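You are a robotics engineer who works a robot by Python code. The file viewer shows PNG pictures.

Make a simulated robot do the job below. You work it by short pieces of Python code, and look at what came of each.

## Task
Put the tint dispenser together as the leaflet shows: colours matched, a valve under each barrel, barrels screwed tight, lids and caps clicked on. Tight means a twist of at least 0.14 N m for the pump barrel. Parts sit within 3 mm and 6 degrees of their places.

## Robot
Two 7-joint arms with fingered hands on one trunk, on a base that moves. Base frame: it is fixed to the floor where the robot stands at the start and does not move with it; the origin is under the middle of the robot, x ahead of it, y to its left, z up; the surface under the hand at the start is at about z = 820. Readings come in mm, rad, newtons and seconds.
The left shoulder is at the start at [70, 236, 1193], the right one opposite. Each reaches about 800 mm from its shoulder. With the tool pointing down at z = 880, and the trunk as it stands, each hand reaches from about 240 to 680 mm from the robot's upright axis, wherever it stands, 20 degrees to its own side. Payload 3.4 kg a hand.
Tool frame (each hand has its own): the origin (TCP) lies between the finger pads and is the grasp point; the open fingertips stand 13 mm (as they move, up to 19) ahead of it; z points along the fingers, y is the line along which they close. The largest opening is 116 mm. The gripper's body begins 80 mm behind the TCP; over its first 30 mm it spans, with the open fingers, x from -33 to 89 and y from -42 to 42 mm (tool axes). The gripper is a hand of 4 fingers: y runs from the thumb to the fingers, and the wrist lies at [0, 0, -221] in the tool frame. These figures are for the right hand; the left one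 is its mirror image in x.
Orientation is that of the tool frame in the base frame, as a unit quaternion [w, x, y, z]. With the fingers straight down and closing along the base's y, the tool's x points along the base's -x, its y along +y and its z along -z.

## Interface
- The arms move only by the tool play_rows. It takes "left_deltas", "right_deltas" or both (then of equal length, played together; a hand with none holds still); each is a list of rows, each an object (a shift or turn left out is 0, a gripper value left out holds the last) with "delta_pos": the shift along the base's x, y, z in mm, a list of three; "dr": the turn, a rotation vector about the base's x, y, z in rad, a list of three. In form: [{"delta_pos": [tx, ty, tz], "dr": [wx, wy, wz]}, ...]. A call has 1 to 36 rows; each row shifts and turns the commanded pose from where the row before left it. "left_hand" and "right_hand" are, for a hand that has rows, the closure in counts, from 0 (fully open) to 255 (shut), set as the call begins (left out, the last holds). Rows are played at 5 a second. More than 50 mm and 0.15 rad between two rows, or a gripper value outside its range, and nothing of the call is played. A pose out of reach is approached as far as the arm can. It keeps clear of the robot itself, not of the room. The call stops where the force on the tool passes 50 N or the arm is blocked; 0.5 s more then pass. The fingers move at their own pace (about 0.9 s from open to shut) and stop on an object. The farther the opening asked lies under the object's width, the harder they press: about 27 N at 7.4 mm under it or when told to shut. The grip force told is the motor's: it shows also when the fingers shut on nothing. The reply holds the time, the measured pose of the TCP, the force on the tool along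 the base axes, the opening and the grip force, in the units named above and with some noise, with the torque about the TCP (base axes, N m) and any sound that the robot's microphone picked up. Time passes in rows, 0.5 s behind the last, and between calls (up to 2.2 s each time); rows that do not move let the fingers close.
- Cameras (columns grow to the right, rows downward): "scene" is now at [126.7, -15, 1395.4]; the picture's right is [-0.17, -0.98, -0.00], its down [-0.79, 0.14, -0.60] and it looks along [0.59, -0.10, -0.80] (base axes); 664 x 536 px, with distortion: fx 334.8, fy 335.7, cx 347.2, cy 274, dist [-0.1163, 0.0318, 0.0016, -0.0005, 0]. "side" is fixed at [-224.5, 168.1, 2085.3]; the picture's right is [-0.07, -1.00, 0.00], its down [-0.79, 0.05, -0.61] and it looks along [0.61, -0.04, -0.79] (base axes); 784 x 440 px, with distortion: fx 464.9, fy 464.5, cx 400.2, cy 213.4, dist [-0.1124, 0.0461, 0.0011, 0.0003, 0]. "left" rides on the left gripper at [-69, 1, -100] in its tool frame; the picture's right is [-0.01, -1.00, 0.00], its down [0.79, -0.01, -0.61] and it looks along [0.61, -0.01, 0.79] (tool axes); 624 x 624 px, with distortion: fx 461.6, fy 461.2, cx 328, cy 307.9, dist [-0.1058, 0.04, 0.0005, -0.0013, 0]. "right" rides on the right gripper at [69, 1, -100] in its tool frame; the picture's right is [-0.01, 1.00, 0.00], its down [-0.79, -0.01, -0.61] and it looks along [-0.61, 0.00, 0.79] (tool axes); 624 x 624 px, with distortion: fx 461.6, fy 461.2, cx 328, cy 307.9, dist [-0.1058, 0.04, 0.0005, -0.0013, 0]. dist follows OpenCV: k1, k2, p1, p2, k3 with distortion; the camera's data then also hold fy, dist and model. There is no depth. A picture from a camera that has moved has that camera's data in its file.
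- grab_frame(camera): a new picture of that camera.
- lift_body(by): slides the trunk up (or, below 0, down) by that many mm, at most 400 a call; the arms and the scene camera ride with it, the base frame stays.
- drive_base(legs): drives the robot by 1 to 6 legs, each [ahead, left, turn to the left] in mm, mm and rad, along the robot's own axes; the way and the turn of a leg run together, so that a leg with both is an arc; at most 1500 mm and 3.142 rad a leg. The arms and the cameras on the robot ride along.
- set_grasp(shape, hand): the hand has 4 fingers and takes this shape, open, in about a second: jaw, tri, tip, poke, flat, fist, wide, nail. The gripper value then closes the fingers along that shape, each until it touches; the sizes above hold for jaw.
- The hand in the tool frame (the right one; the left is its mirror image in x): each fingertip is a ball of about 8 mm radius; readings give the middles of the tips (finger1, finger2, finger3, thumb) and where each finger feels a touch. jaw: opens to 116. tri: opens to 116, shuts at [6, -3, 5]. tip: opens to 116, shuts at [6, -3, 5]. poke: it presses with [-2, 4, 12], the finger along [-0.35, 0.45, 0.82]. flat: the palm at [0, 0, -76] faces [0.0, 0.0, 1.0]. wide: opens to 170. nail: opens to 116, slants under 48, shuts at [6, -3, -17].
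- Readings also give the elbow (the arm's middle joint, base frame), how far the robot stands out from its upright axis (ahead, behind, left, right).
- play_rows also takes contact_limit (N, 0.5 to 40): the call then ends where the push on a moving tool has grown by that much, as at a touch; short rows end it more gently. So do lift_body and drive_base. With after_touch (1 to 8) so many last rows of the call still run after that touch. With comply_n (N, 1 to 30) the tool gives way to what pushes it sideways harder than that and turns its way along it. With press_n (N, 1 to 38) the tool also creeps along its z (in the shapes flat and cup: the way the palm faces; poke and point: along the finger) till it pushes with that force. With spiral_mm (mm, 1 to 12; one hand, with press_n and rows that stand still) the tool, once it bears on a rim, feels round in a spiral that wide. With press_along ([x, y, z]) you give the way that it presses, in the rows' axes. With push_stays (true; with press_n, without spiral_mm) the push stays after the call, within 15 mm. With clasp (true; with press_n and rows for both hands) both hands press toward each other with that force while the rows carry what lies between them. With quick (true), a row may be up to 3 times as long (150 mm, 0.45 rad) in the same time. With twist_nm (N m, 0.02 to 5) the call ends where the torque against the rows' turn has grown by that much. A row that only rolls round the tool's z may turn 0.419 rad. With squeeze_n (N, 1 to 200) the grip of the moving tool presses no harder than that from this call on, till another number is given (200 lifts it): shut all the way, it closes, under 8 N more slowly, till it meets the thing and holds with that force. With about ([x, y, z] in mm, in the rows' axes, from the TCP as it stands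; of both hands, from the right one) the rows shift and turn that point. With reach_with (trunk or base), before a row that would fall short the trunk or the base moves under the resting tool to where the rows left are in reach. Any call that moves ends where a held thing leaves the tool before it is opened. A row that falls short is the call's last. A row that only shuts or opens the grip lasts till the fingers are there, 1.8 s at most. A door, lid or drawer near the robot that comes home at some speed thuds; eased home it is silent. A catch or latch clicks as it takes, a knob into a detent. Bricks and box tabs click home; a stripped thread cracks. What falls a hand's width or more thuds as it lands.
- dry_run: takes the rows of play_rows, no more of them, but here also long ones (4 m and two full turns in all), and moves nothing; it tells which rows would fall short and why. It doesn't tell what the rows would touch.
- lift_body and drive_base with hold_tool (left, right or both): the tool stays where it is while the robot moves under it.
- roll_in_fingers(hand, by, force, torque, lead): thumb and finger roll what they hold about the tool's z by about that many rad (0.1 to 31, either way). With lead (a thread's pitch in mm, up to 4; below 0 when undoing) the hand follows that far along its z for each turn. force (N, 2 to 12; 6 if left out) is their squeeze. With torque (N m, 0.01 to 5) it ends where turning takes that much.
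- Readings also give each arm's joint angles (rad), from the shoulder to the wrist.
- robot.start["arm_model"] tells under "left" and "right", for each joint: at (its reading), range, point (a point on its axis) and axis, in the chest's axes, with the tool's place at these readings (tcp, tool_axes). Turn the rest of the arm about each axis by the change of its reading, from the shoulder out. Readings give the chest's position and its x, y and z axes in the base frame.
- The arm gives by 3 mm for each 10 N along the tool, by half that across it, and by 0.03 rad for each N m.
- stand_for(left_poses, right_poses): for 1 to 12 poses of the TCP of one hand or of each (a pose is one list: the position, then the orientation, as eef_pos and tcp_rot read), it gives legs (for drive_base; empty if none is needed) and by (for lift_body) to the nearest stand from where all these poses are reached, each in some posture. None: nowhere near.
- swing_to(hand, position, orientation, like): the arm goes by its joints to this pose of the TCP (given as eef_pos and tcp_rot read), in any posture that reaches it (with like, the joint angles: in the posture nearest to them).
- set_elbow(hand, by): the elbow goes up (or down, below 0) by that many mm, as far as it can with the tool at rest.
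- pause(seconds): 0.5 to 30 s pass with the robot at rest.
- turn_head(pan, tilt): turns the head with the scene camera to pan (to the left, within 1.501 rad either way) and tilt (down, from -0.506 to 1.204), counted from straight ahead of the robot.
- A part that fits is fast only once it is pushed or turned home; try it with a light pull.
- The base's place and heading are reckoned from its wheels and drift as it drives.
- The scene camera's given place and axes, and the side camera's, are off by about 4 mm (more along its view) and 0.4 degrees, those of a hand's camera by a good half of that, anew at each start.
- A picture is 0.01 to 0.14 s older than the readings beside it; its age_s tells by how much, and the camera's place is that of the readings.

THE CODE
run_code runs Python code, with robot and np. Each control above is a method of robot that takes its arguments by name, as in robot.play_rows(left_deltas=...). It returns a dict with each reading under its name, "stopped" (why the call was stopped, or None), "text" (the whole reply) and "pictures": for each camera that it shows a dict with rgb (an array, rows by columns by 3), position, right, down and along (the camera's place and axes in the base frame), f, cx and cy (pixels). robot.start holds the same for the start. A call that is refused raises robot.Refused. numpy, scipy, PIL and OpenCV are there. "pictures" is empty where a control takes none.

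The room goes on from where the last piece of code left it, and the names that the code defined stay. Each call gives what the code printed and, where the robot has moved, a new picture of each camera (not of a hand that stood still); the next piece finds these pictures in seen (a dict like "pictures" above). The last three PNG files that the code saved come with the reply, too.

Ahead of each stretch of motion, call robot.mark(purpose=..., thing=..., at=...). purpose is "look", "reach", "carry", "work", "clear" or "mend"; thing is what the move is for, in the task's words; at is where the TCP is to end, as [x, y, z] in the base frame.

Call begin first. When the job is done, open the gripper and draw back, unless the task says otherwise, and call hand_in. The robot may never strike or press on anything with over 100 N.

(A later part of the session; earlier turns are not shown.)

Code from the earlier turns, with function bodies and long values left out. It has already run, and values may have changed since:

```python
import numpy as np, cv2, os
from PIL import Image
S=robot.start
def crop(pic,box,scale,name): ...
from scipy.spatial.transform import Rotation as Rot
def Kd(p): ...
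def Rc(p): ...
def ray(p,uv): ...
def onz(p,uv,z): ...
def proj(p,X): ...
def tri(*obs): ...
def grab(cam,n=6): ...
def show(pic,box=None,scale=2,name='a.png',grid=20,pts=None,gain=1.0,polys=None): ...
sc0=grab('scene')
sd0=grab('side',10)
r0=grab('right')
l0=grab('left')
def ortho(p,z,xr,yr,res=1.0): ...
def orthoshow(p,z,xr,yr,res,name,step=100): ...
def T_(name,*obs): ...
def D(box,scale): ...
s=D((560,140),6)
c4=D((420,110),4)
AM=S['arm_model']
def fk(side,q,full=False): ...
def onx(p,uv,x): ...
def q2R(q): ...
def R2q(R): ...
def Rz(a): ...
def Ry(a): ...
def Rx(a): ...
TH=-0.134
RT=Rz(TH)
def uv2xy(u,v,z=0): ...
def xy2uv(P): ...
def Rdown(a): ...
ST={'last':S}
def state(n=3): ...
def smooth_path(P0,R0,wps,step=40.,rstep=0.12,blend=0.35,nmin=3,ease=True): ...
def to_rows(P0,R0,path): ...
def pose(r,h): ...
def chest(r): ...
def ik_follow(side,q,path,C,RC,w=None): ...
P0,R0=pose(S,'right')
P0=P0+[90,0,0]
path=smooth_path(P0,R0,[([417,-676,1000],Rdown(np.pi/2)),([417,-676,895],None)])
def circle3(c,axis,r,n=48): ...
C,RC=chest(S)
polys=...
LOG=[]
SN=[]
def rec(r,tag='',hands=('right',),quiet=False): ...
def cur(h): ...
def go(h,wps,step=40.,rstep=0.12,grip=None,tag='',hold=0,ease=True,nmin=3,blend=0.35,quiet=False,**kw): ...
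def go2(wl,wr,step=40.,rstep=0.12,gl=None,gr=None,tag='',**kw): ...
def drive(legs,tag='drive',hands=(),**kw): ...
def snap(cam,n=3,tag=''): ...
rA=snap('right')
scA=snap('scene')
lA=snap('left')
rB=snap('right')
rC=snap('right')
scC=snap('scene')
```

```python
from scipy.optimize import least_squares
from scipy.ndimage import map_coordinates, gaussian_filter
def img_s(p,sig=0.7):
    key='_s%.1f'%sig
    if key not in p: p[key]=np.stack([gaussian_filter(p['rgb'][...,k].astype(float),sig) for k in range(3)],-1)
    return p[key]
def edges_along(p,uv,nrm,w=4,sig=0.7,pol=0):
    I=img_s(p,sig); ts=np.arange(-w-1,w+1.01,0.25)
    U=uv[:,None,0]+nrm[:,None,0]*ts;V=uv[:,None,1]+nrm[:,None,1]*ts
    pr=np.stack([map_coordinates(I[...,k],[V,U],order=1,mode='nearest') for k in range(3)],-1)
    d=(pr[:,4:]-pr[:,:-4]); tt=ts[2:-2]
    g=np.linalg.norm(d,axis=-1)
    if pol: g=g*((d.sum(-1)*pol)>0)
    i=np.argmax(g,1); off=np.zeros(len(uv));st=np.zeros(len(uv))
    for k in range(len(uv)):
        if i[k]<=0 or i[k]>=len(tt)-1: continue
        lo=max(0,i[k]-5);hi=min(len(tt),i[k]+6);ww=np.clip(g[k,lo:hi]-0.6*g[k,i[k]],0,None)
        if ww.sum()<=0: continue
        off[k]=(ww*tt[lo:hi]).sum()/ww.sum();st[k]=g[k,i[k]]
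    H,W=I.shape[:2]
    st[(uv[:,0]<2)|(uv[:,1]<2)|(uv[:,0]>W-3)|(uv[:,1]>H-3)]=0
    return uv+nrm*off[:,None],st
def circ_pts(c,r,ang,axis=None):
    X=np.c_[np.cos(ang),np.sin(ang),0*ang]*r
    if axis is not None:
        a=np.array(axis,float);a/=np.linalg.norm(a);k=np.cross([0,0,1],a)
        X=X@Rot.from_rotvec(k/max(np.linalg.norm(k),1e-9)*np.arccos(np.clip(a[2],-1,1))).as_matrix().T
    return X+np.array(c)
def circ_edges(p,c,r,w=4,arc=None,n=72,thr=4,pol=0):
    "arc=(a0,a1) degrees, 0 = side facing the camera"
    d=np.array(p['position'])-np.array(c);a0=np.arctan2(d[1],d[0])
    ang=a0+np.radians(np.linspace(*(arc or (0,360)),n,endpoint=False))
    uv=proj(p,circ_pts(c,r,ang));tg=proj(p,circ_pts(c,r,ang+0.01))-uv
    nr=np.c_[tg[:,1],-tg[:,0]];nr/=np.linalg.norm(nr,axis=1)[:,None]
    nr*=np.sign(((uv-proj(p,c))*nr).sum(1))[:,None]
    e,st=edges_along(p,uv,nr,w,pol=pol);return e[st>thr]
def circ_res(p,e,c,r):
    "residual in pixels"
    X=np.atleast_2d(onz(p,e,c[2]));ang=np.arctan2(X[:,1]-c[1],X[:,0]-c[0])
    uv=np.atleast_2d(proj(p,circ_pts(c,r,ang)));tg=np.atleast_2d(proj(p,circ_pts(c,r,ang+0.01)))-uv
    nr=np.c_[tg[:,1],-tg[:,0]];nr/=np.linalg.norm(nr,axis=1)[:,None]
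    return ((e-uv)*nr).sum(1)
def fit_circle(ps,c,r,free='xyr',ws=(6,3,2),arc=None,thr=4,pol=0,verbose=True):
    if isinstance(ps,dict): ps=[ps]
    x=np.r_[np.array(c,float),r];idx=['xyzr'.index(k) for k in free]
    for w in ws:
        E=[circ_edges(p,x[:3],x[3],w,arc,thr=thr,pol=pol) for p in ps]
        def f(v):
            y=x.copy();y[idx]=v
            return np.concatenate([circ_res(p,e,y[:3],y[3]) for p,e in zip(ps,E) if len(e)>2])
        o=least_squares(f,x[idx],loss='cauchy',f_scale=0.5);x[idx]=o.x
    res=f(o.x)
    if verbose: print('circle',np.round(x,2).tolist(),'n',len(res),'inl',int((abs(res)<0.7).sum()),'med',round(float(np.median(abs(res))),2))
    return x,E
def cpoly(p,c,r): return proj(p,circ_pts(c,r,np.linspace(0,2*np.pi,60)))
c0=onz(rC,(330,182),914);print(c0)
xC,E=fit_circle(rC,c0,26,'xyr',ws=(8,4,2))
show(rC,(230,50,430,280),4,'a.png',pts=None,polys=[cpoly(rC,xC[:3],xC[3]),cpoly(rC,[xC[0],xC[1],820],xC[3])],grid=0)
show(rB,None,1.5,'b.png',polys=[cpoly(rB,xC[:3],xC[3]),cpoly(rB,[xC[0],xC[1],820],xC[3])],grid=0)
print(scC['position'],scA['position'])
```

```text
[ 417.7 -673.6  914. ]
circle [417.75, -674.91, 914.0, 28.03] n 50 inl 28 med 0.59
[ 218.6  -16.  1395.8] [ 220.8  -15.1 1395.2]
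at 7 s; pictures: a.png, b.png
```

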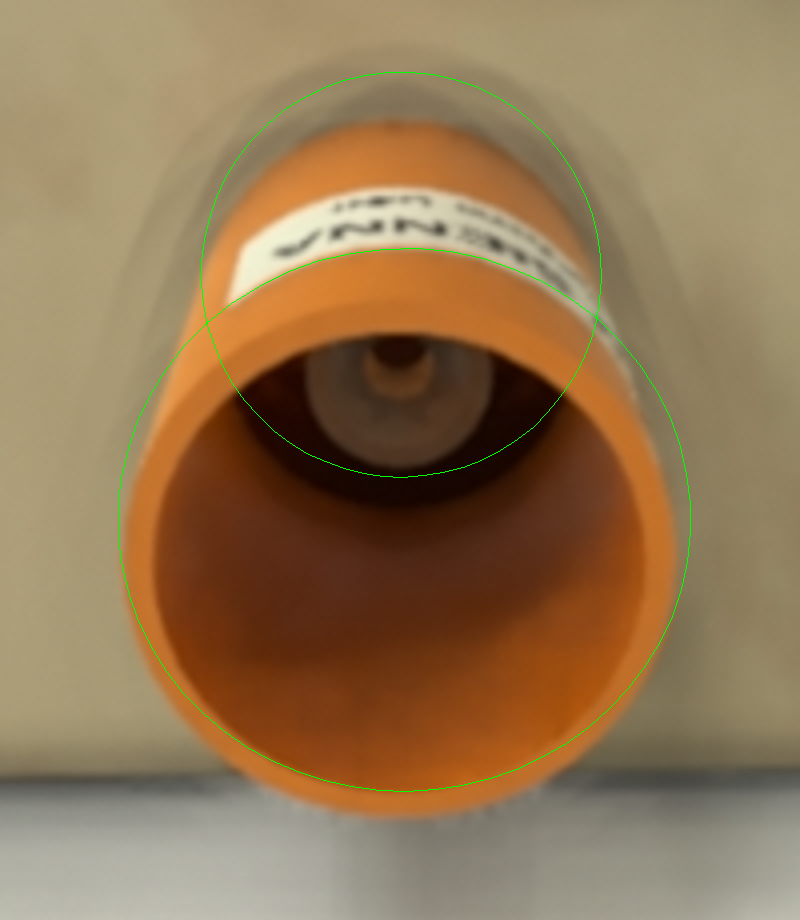

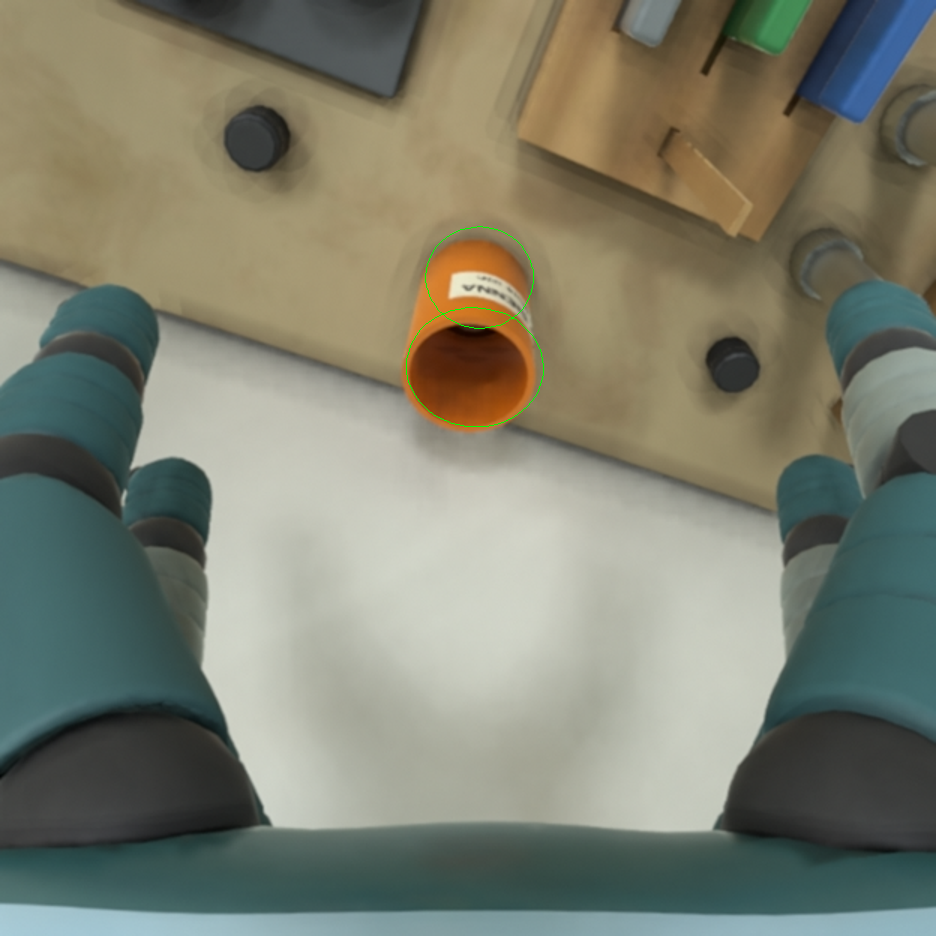

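```python
def fit_model(ps,par,free,circs,ws=(3,2,1.5),thr=4,verbose=True,draw=None):
    "circs: list of (fn(par)->(c,r), arc, pol)"
    if isinstance(ps,dict): ps=[ps]
    par=dict(par);free=free.split()
    for w in ws:
        E=[(p,fn,circ_edges(p,*fn(par),w,arc,n=48,thr=thr,pol=pol)) for p in ps for fn,arc,pol in circs]
        def f(v):
            q=dict(par);q.update(zip(free,v))
            return np.concatenate([circ_res(p,e,*fn(q)) for p,fn,e in E if len(e)>2])
        o=least_squares(f,[par[k] for k in free],loss='cauchy',f_scale=0.5);par.update(zip(free,o.x))
    res=f(o.x)
    if verbose: print({k:round(float(v),2) for k,v in par.items()},'n',len(res),'inl',int((abs(res)<0.7).sum()),'med',round(float(np.median(abs(res))),2))
    return par
def mpolys(p,par,circs): return [cpoly(p,*fn(par)) for fn,_,_ in circs]
def circ_from(p,uvs,z):
    X=onz(p,uvs,z)[:,:2];A=np.c_[2*X,np.ones(len(X))];s=np.linalg.lstsq(A,(X**2).sum(1),rcond=None)[0]
    return np.array([s[0],s[1],z]),np.sqrt(s[2]+s[0]**2+s[1]**2)
d=D((230,50),4)
for z in [900,905,910,914]:
    print(z,circ_from(rC,[d(152,560),d(645,560),d(400,333),d(400,791)],z),circ_from(rC,[d(125,560),d(675,560),d(400,298),d(400,818)],z))
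print(onz(rC,d(400,122),820))
CAN=[(lambda q:([q['x'],q['y'],q['z0']+q['h']],q['ri']),None,0),(lambda q:([q['x'],q['y'],q['z0']+q['h']],q['ro']),(90,270),0),(lambda q:([q['x'],q['y'],q['z0']],q['ro']),(-60,60),0)]
c_,r_=circ_from(rC,[d(152,560),d(645,560),d(400,333),d(400,791)],908)
pc=fit_model(rC,dict(x=c_[0],y=c_[1],z0=820,h=88,ri=r_,ro=r_+3),'x y h ri ro',CAN,ws=(4,3,2))
pb=fit_model(rB,pc,'x y h ri ro',CAN,ws=(4,3,2))
show(rC,(230,50,430,280),3,'a.png',polys=mpolys(rC,pc,CAN),grid=0)
```

```text
900 (array([ 415.8, -684.5,  900. ]), np.float64(26.283182508939195)) (array([ 415.9, -684.6,  900. ]), np.float64(29.571255484151845))
905 (array([ 416.1, -682.4,  905. ]), np.float64(25.577024999302015)) (array([ 416.2, -682.5,  905. ]), np.float64(28.776756411494443))
910 (array([ 416.4, -680.3,  910. ]), np.float64(24.870867489639785)) (array([ 416.5, -680.4,  910. ]), np.float64(27.982257338850257))
914 (array([ 416.6, -678.6,  914. ]), np.float64(24.30594148193255)) (array([ 416.8, -678.7,  914. ]), np.float64(27.34665808072259))
[ 420.7 -653.4  820. ]
{'x': 416.41, 'y': -681.08, 'z0': 820.0, 'h': 88.48, 'ri': 25.1, 'ro': 28.17} n 142 inl 134 med 0.13
{'x': 416.5, 'y': -682.02, 'z0': 820.0, 'h': 88.47, 'ri': 24.89, 'ro': 28.04} n 138 inl 136 med 0.12
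at 7 s; pictures: a.png
```

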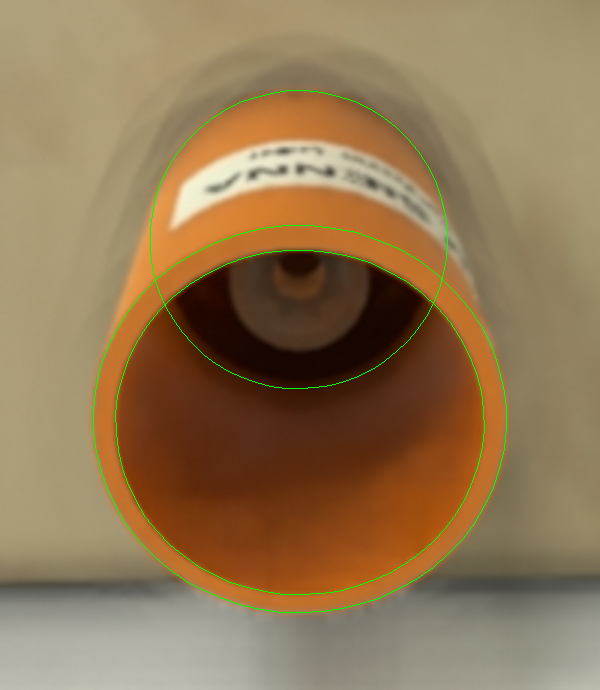

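```python
def cnt(op): return int(round(255*(1-op/116.)))
def still(h,n=5,tag='',**kw):
    r=robot.play_rows(**{h+'_deltas':[{'delta_pos':[0,0,0]}]*n},**kw); return rec(r,tag,(h,))
robot.mark(purpose='reach',thing='orange canister',at=[416.4,-681.5,889])
Rg=Rdown(np.pi/2)
go('right',[([416.4,-681.5,935],Rg),([416.4,-681.5,889],Rg)],step=25,grip=cnt(82),tag='down')
rD=snap('right')
still('right',4,'close',right_hand=255,squeeze_n=20)
print(ST['last']['right_fingertips'])
rE=snap('right')
show(rD,None,1,'a.png',grid=0)
```

```text
[down] t=9.1 stopped=None base=[90.7, -1.5, -0.0] chestz=1194.5
  right: pos=[416.9, -681.8, 889.6] z=[0.007, -0.002, -1.0] yawT=90.0 F=[-1.1, -0.9, -0.2] T=[-0.03, -0.01, 0.02] open=81.4 grip=0.1 q=[0.23, 1.695, -0.7, 1.154, -1.253, 1.194, 2.744] elb=[182.3, -509.4, 1212.6]
   * right joints allow a turn about the tool's z of: [0.175, -5.76]
[close] t=11.7 stopped=None base=[90.7, -1.5, -0.0] chestz=1194.5
  right: pos=[416.8, -681.8, 889.4] z=[0.007, -0.002, -1.0] yawT=90.0 F=[-0.3, 0.6, 0.2] T=[-0.05, 0.0, 0.0] open=39.7 grip=14.3 q=[0.23, 1.696, -0.7, 1.155, -1.253, 1.192, 2.744] elb=[182.3, -509.4, 1212.6]
   * left_mean force: [0.05, -0.03, -0.02]
   * right_mean force: [0.05, -0.15, 0.0]
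   * right_touch: [[15.7, 25.8, 4.0], [-14.9, 20.5, 3.3], [-15.8, -18.8, 4.1], [17.9, -22.7, 3.6]]
   * right joints allow a turn about the tool's z of: [0.175, -5.76]
[[18.6, 30.4, 4.1], [-18.9, 25.2, 4.3], [-19.1, -22.8, 3.8], [18.6, -28.2, 3.9]]
at 12 s; pictures: scene, right, side, a.png
```

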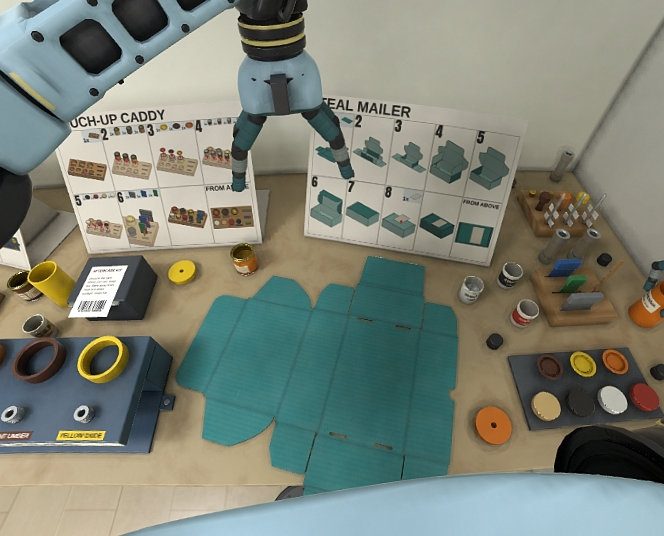

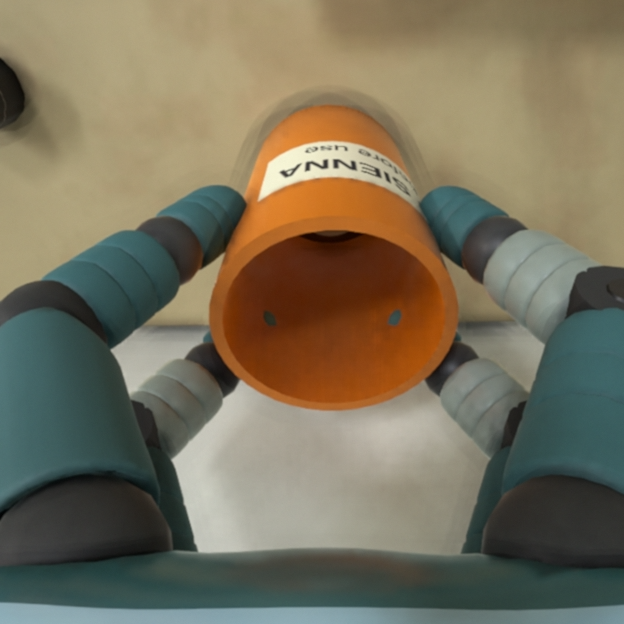

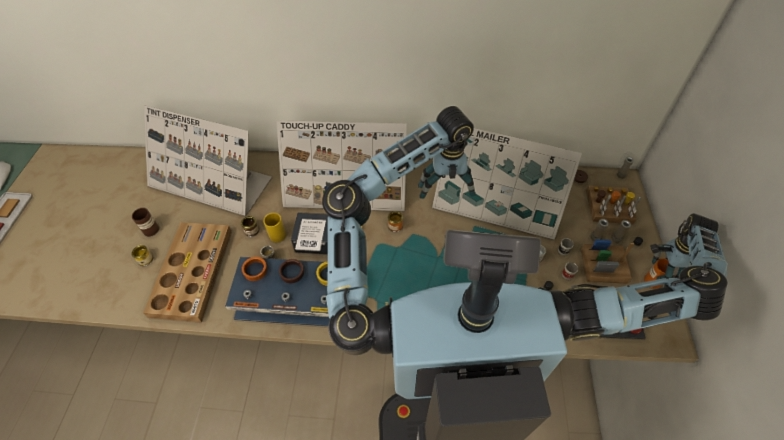

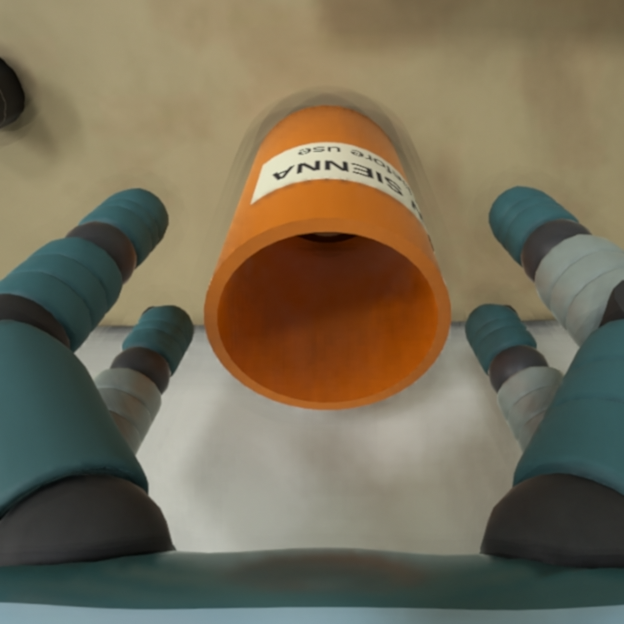

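```python
def rel(p):
    h=p['cam'];P,R=pose(p['read'],h);return R.T@(p['position']-P),Rc(p)@R
for p in [r0,rA,rB,rC,rD,rE]:
    t,Rr=rel(p);print(np.round(t,1).tolist(),np.round(Rr[2],4).tolist(),np.round(Rr[0],4).tolist(), p['position'])
for p in [l0,lA]:
    t,Rr=rel(p);print(np.round(t,1).tolist(),np.round(Rr[2],4).tolist(),np.round(Rr[0],4).tolist())
for p in [r0,rA,rB,rC,rD,rE]:
    C,RC=chest(p['read']);P,R=fk('right',p['read']['right_joint angles']);Pm,Rm=pose(p['read'],'right')
    print('fk-meas',Rm.T@(RC@P+C-Pm),np.round(Rot.from_matrix(Rm.T@RC@R).as_rotvec(),4).tolist())
pd_=fit_model(rD,pc,'x y h ri ro',CAN,ws=(8,4,3,2))
pe_=fit_model(rE,pd_,'x y h ri ro',CAN,ws=(8,4,3,2))
for p,q in [(rD,pd_),(rE,pe_)]:
    P,R=pose(p['read'],'right');print(R.T@(np.array([q['x'],q['y'],P[2]-4])-P))
```

```text
[70.3, -1.3, -99.1] [-0.6076, -0.0028, 0.7942] [-0.0086, 1.0, -0.003] [ 241.1 -390.3 1302.7]
[69.6, -0.2, -100.0] [-0.6072, -0.005, 0.7945] [-0.0089, 1.0, -0.0005] [ 335.5 -389.5 1302.8]
[67.5, 0.0, -100.1] [-0.6051, -0.0067, 0.7961] [-0.0087, 1.0, 0.0018] [ 391.8 -533.9 1160.7]
[68.8, 0.4, -101.3] [-0.6097, -0.0043, 0.7926] [-0.0088, 1.0, -0.0014] [ 427.  -605.5 1086.1]
[69.1, 0.1, -99.1] [-0.6088, -0.0063, 0.7933] [-0.0089, 1.0, 0.001] [ 425.6 -613.2  988.6]
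[69.2, 0.1, -99.1] [-0.6088, -0.0065, 0.7933] [-0.0091, 1.0, 0.0012] [ 425.5 -613.1  988.4]
[-68.4, 1.1, -98.2] [0.6055, -0.009, 0.7958] [-0.0099, -0.9999, -0.0038]
[-68.4, 2.2, -99.6] [0.606, -0.0027, 0.7955] [-0.0087, -1.0, 0.0033]
fk-meas [ 3.4  1.4 -1.4] [-0.001, -0.0021, 0.0006]
fk-meas [ 3.5  2.1 -1.8] [0.0019, -0.0039, 0.0006]
fk-meas [ 2.3 -1.9 -2.1] [-0.0016, -0.0001, 0.0002]
fk-meas [ 0.3 -3.  -3.1] [-0.0052, -0.0038, -0.0003]
fk-meas [ 1.1 -3.6 -2.2] [0.0003, -0.0017, 0.0014]
fk-meas [ 0.9 -3.  -2.7] [-0.0015, -0.003, 0.0006]
{'x': 416.22, 'y': -680.6, 'z0': 820.0, 'h': 88.09, 'ri': 25.02, 'ro': 27.99} n 144 inl 136 med 0.14
{'x': 417.42, 'y': -680.93, 'z0': 820.0, 'h': 87.5, 'ri': 25.38, 'ro': 28.49} n 141 inl 137 med 0.16
[ 1.1 -0.9  4. ]
[0.9 0.5 4. ]
at 12 s; pictures: none, as the robot has not moved
```

```python
def Rcam(h,a_deg,tilt=0):
    "tool down, camera side toward a_deg (table frame); tilt>0 leans the wrist toward the camera side"
    a=np.radians(a_deg);R=Rdown(a if h=='right' else a+np.pi)
    ax=RT@np.array([-np.sin(a),np.cos(a),0]);return Rot.from_rotvec(ax*np.radians(tilt)).as_matrix()@R
def basepose(): return np.array(ST['last']['robot x, y, heading'],float)
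def rob(a,l,z):
    b=basepose();return Rz(b[2])@np.array([a,l,z],float)+[b[0],b[1],0]
def leg_from(b,t):
    d=Rz(-b[2])[:2,:2]@(np.array(t[:2])-b[:2]);th=t[2]-b[2]
    V=np.eye(2) if abs(th)<1e-6 else np.array([[np.sin(th),-(1-np.cos(th))],[1-np.cos(th),np.sin(th)]])/th
    a=np.linalg.solve(V,d);return [a[0],a[1],th]
def legs_to(stands):
    b=basepose();legs=[]
    for u,v,hd in stands:
        t=np.r_[uv2xy(u,v)[:2],TH+hd];legs.append(leg_from(b,t));b=t
    return legs
C,RC=chest(ST['last'])
wl=[(rob(440,170,1150),Rcam('left',95)),(rob(400,330,1150),Rcam('left',180))]
wr=[([416.8,-680,1020],Rdown(np.pi/2)),(rob(345,-430,1080),Rcam('right',140)),(rob(350,-150,1090),Rcam('right',180))]
for h,w in [('left',wl),('right',wr)]:
    path=smooth_path(*cur(h),w)
    for (q,pts,e),(P,_) in list(zip(ik_follow(h,ST['last'][h+'_joint angles'],path,C,RC),path))[::4]+[(ik_follow(h,ST['last'][h+'_joint angles'],path,C,RC)[-1],path[-1])]:
        print(h,P,np.round(q,2).tolist(),'elbow',pts[3],round(e,1))
print(legs_to([(60,640,0)]))
print(xy2uv(onz(sd0,(148,229),820)),xy2uv(onz(sd0,(140.5,215.5),908)),xy2uv(onz(sd0,(272.5,220),908)))
```

```text
left [ 568.2   -7.2 1142.8] [1.81, 0.13, -1.35, 1.24, -1.42, 1.89, -0.38] elbow [ 426.5  243.8 1266.8] 0.0
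left [ 557.5   42.9 1144.8] [1.81, 0.32, -1.34, 1.43, -1.38, 1.9, 0.06] elbow [ 420.4  295.  1264.5] 0.0
left [ 545.8   97.6 1147.1] [1.82, 0.51, -1.35, 1.6, -1.33, 1.91, 0.5] elbow [ 403.8  345.5 1262.6] 0.0
left [ 534.2  152.3 1149.3] [1.84, 0.7, -1.35, 1.72, -1.3, 1.92, 0.91] elbow [ 378.7  390.2 1260.5] 0.0
left [ 521.9  203.7 1150. ] [1.86, 0.87, -1.37, 1.81, -1.27, 1.93, 1.29] elbow [ 348.5  426.8 1256.9] 0.0
left [ 509.4  253.6 1150. ] [1.89, 1.03, -1.39, 1.86, -1.27, 1.95, 1.65] elbow [ 315.5  455.9 1251.1] 0.0
left [ 496.9  303.5 1150. ] [1.92, 1.18, -1.41, 1.89, -1.28, 1.98, 1.99] elbow [ 281.9  477.6 1243.3] 0.0
left [ 490.7  328.5 1150. ] [1.93, 1.25, -1.42, 1.89, -1.29, 2.0, 2.15] elbow [ 265.7  485.9 1238.7] 0.0
right [ 416.8 -681.6  902.4] [0.24, 1.69, -0.67, 1.14, -1.27, 1.23, 2.74] elbow [ 179.8 -510.5 1214.7] 0.0
right [ 418.5 -657.9 1024.8] [0.33, 1.91, -0.59, 1.29, -1.19, 1.44, 2.74] elbow [ 159.4 -499.9 1274.8] 0.0
right [ 428.6 -525.1 1057.4] [0.48, 2.08, -0.58, 1.81, -1.15, 1.43, 2.68] elbow [ 128.3 -483.8 1310.8] 0.0
right [ 436.5 -385.2 1081.7] [0.36, 2.0, -0.19, 2.13, -1.13, 1.52, 2.72] elbow [ 149.7 -488.4 1304.9] 0.0
right [ 439.3 -229.4 1087.2] [-0.24, 2.24, 0.53, 2.26, -0.93, 1.33, 2.76] elbow [ 228.2 -441.9 1365.1] 0.0
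right [ 440.7 -151.5 1090. ] [-0.4, 2.48, 0.76, 2.2, -0.81, 1.23, 2.73] elbow [ 270.2 -389.8 1395.4] 0.0
[[np.float64(12.125451186755951), np.float64(630.4429147783738), np.float64(-0.134)]]
[ 595.5 1063.9  820. ] [ 588.3 1047.4  908. ] [599.9 600.2 908. ]
at 12 s; pictures: none, as the robot has not moved
```

```python
robot.mark(purpose='carry',thing='orange canister',at=list(uv2xy(414,595,985)))
wl=[(rob(440,170,1140),Rcam('left',95)),(rob(400,330,1130),Rcam('left',180))]
go2(wl,wr,step=45,rstep=0.14,tag='travel pose')
rF=snap('right');lF=snap('left')
drive(legs_to([(60,640,0)]),hands=('left','right'))
rG=snap('right');lG=snap('left');scG=snap('scene');sdG=snap('side')
```

```text
[travel pose] t=18.0 stopped=None base=[90.7, -1.5, -0.0] chestz=1192.9
  left: pos=[486.9, 330.5, 1130.9] z=[0.002, -0.002, -1.0] yawT=0.1 F=[-0.1, 0.2, 0.0] T=[0.01, 0.01, 0.02] open=116.1 grip=0.0 q=[2.112, 1.292, -1.663, 1.943, -1.267, 1.909, 2.135] elb=[251.5, 489.5, 1242.5]
  right: pos=[440.6, -153.3, 1090.8] z=[-0.002, -0.004, -1.0] yawT=180.1 F=[-0.2, -0.5, -0.6] T=[0.0, 0.03, 0.04] open=39.6 grip=19.7 q=[-0.401, 2.461, 0.771, 2.204, -0.817, 1.244, 2.73] elb=[272.6, -392.3, 1393.5]
   * right_touch: [[16.5, 26.3, 4.3], [-15.2, 21.3, 3.7], [-14.8, -17.9, 4.3], [16.7, -22.3, 4.4]]
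   * left joints allow a turn about the tool's z of: [5.061, -0.873]
   * right joints allow a turn about the tool's z of: [0.349, -5.934]
[drive] t=22.8 stopped=None base=[143.9, 628.0, -0.14] chestz=1192.3
  left: pos=[585.7, 904.2, 1131.0] z=[0.0, -0.0, -1.0] yawT=-8.0 F=[-0.1, -0.5, -0.2] T=[0.03, -0.01, 0.0] open=116.1 grip=0.0 q=[2.112, 1.29, -1.663, 1.941, -1.267, 1.909, 2.133] elb=[373.4, 1091.8, 1244.0]
  right: pos=[470.1, 432.1, 1090.3] z=[-0.001, -0.004, -1.0] yawT=172.3 F=[0.5, 0.1, -0.5] T=[0.01, 0.03, 0.02] open=39.0 grip=14.0 q=[-0.4, 2.459, 0.771, 2.206, -0.817, 1.244, 2.73] elb=[265.3, 215.7, 1391.1]
   * right_touch: [[16.4, 24.8, 3.9], [-14.6, 20.2, 4.3], [-15.0, -18.7, 4.1], [16.6, -23.8, 3.8]]
at 23 s; pictures: scene, right, left, side
```

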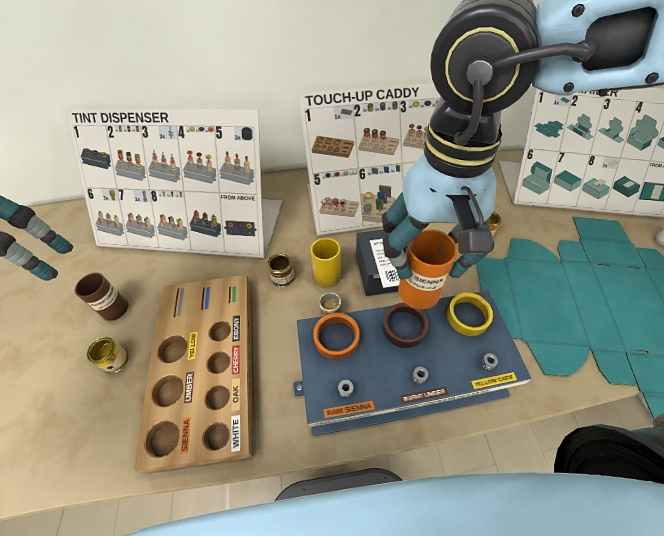

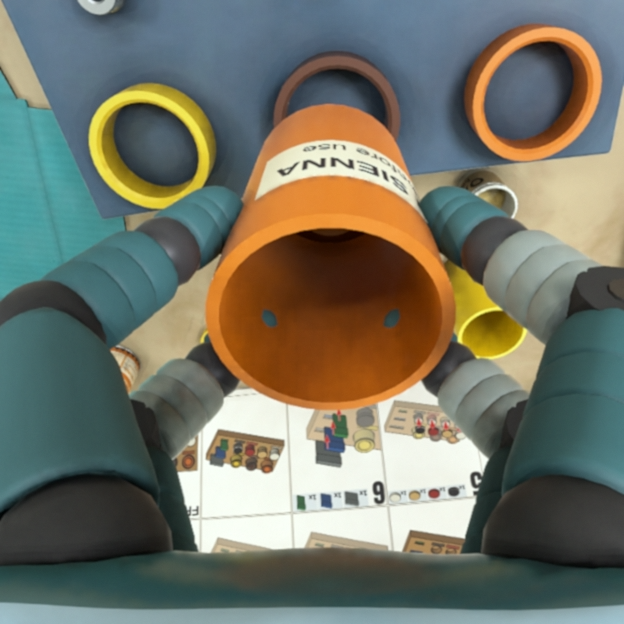

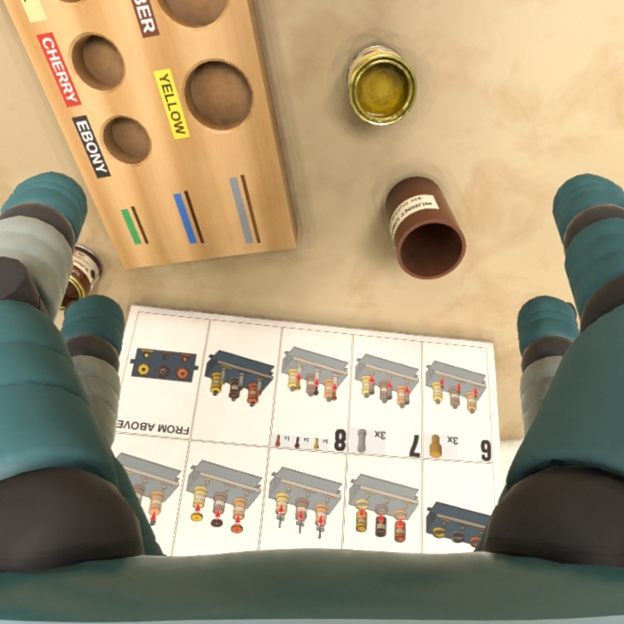

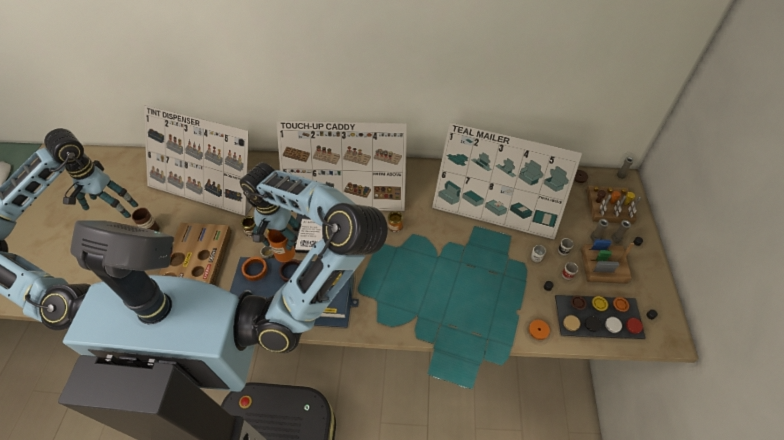

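```python
lG=snap('left',10);scG=snap('scene',10);sdG=snap('side',10)
im=Image.fromarray(lG['rgb']).crop((100,300,510,560)).rotate(180); im.resize((im.width*4,im.height*4),Image.LANCZOS).save('a.png')
show(scG,(65,100,285,265),6,'b.png',grid=0)
show(sdG,(570,145,680,340),6,'c.png',grid=0)
```

```text
at 23 s; pictures: a.png, b.png, c.png
```

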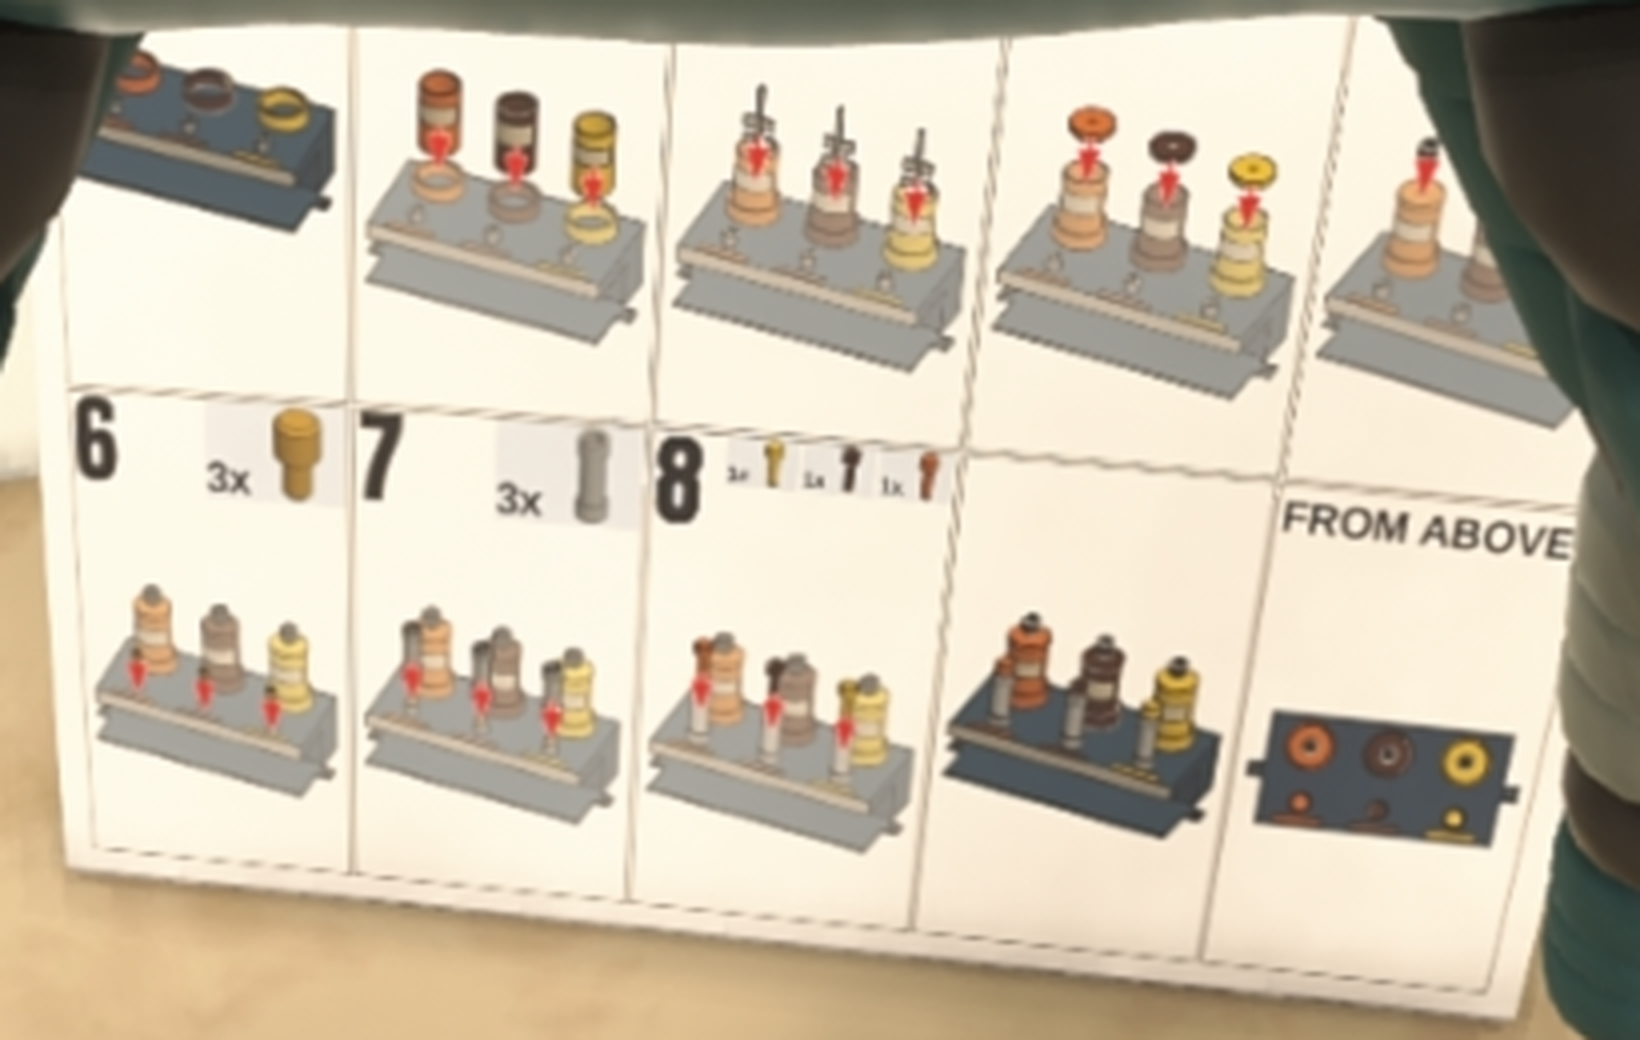

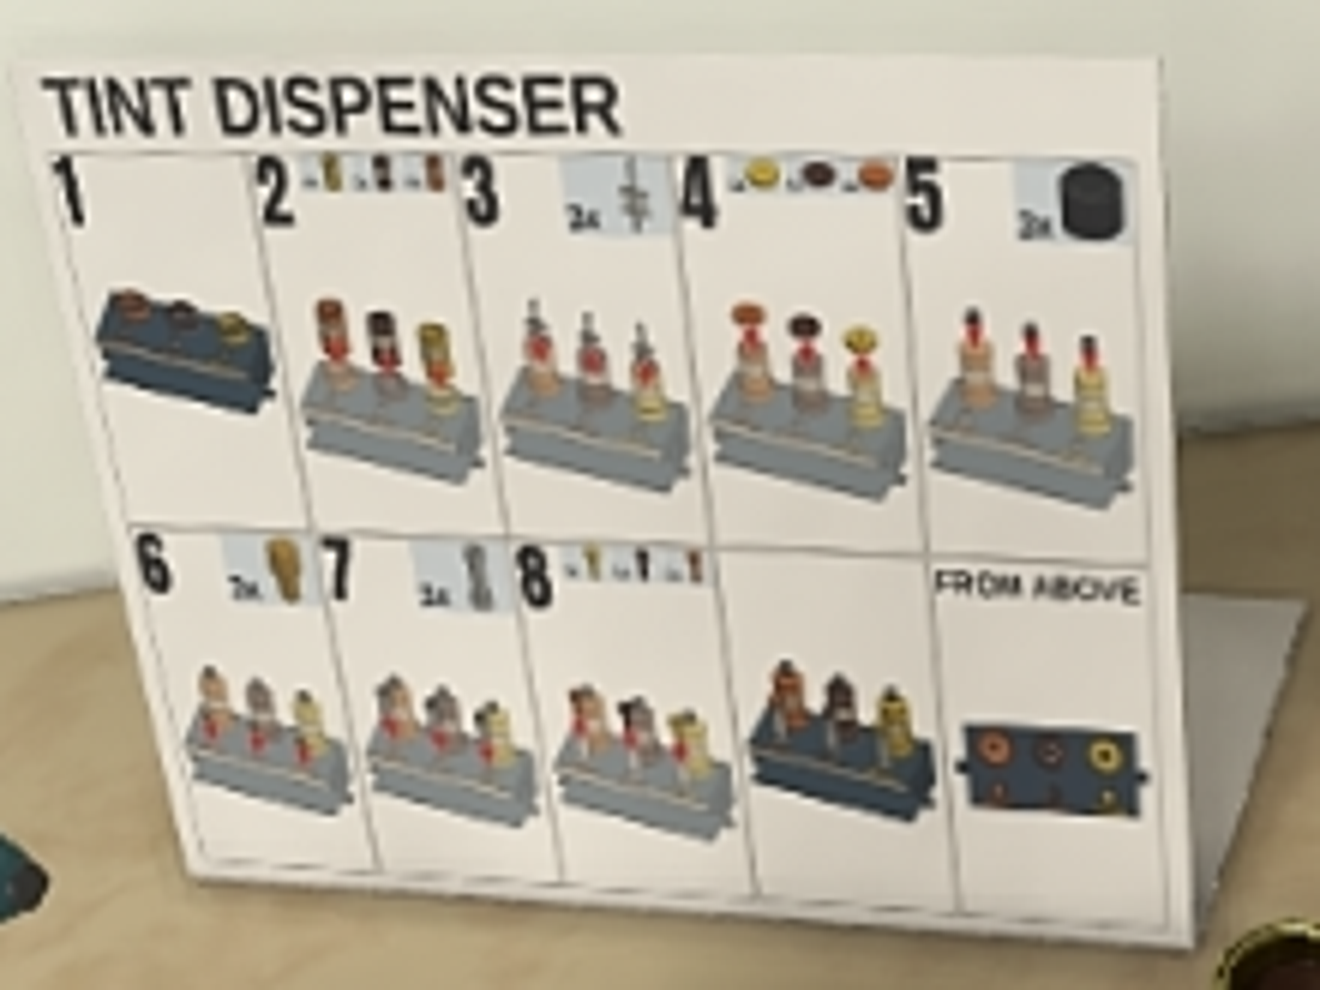

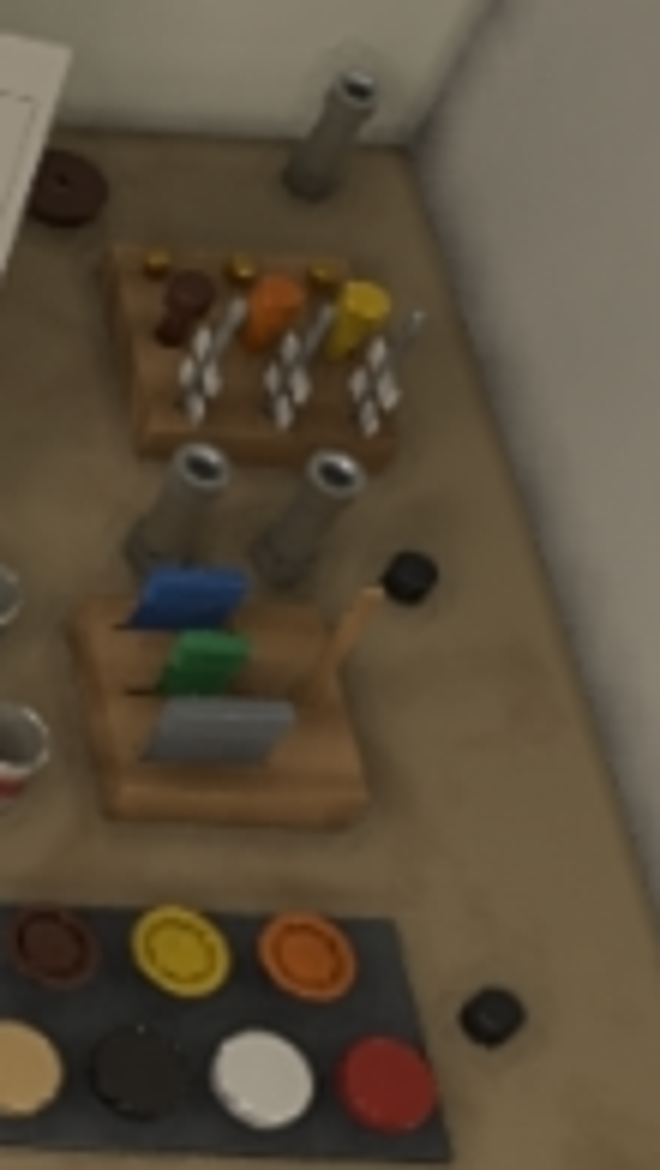

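```python
rG=snap('right',6)
Xo=T_('ring o',(rG,(535,93)),(scG,(336.5,334)))
Xy=T_('ring y',(rG,(146,148)),(scG,(470,312)))
RING=[(lambda q:([q['x'],q['y'],q['z']],q['ri']),None,0),(lambda q:([q['x'],q['y'],q['z']],q['ro']),(100,260),0),(lambda q:([q['x'],q['y'],q['z']-q['h']],q['ro']),(-50,50),0),(lambda q:([q['x'],q['y'],q['z']-q['h']],q['ri']),(130,230),0)]
show(rG,(440,10,624,180),5,'a.png',grid=0,polys=mpolys(rG,dict(x=Xo[0],y=Xo[1],z=Xo[2],ri=29,ro=35,h=20),RING))
show(rG,(70,70,240,230),5,'b.png',grid=0)
show(scG,(280,225,540,440),5,'c.png',grid=0)
```

```text
ring o [489.9 543.9 929.9] [5.6 5.6]
ring y [448.3 347.4 968.8] [3.5 3.5]
at 23 s; pictures: a.png, b.png, c.png
```

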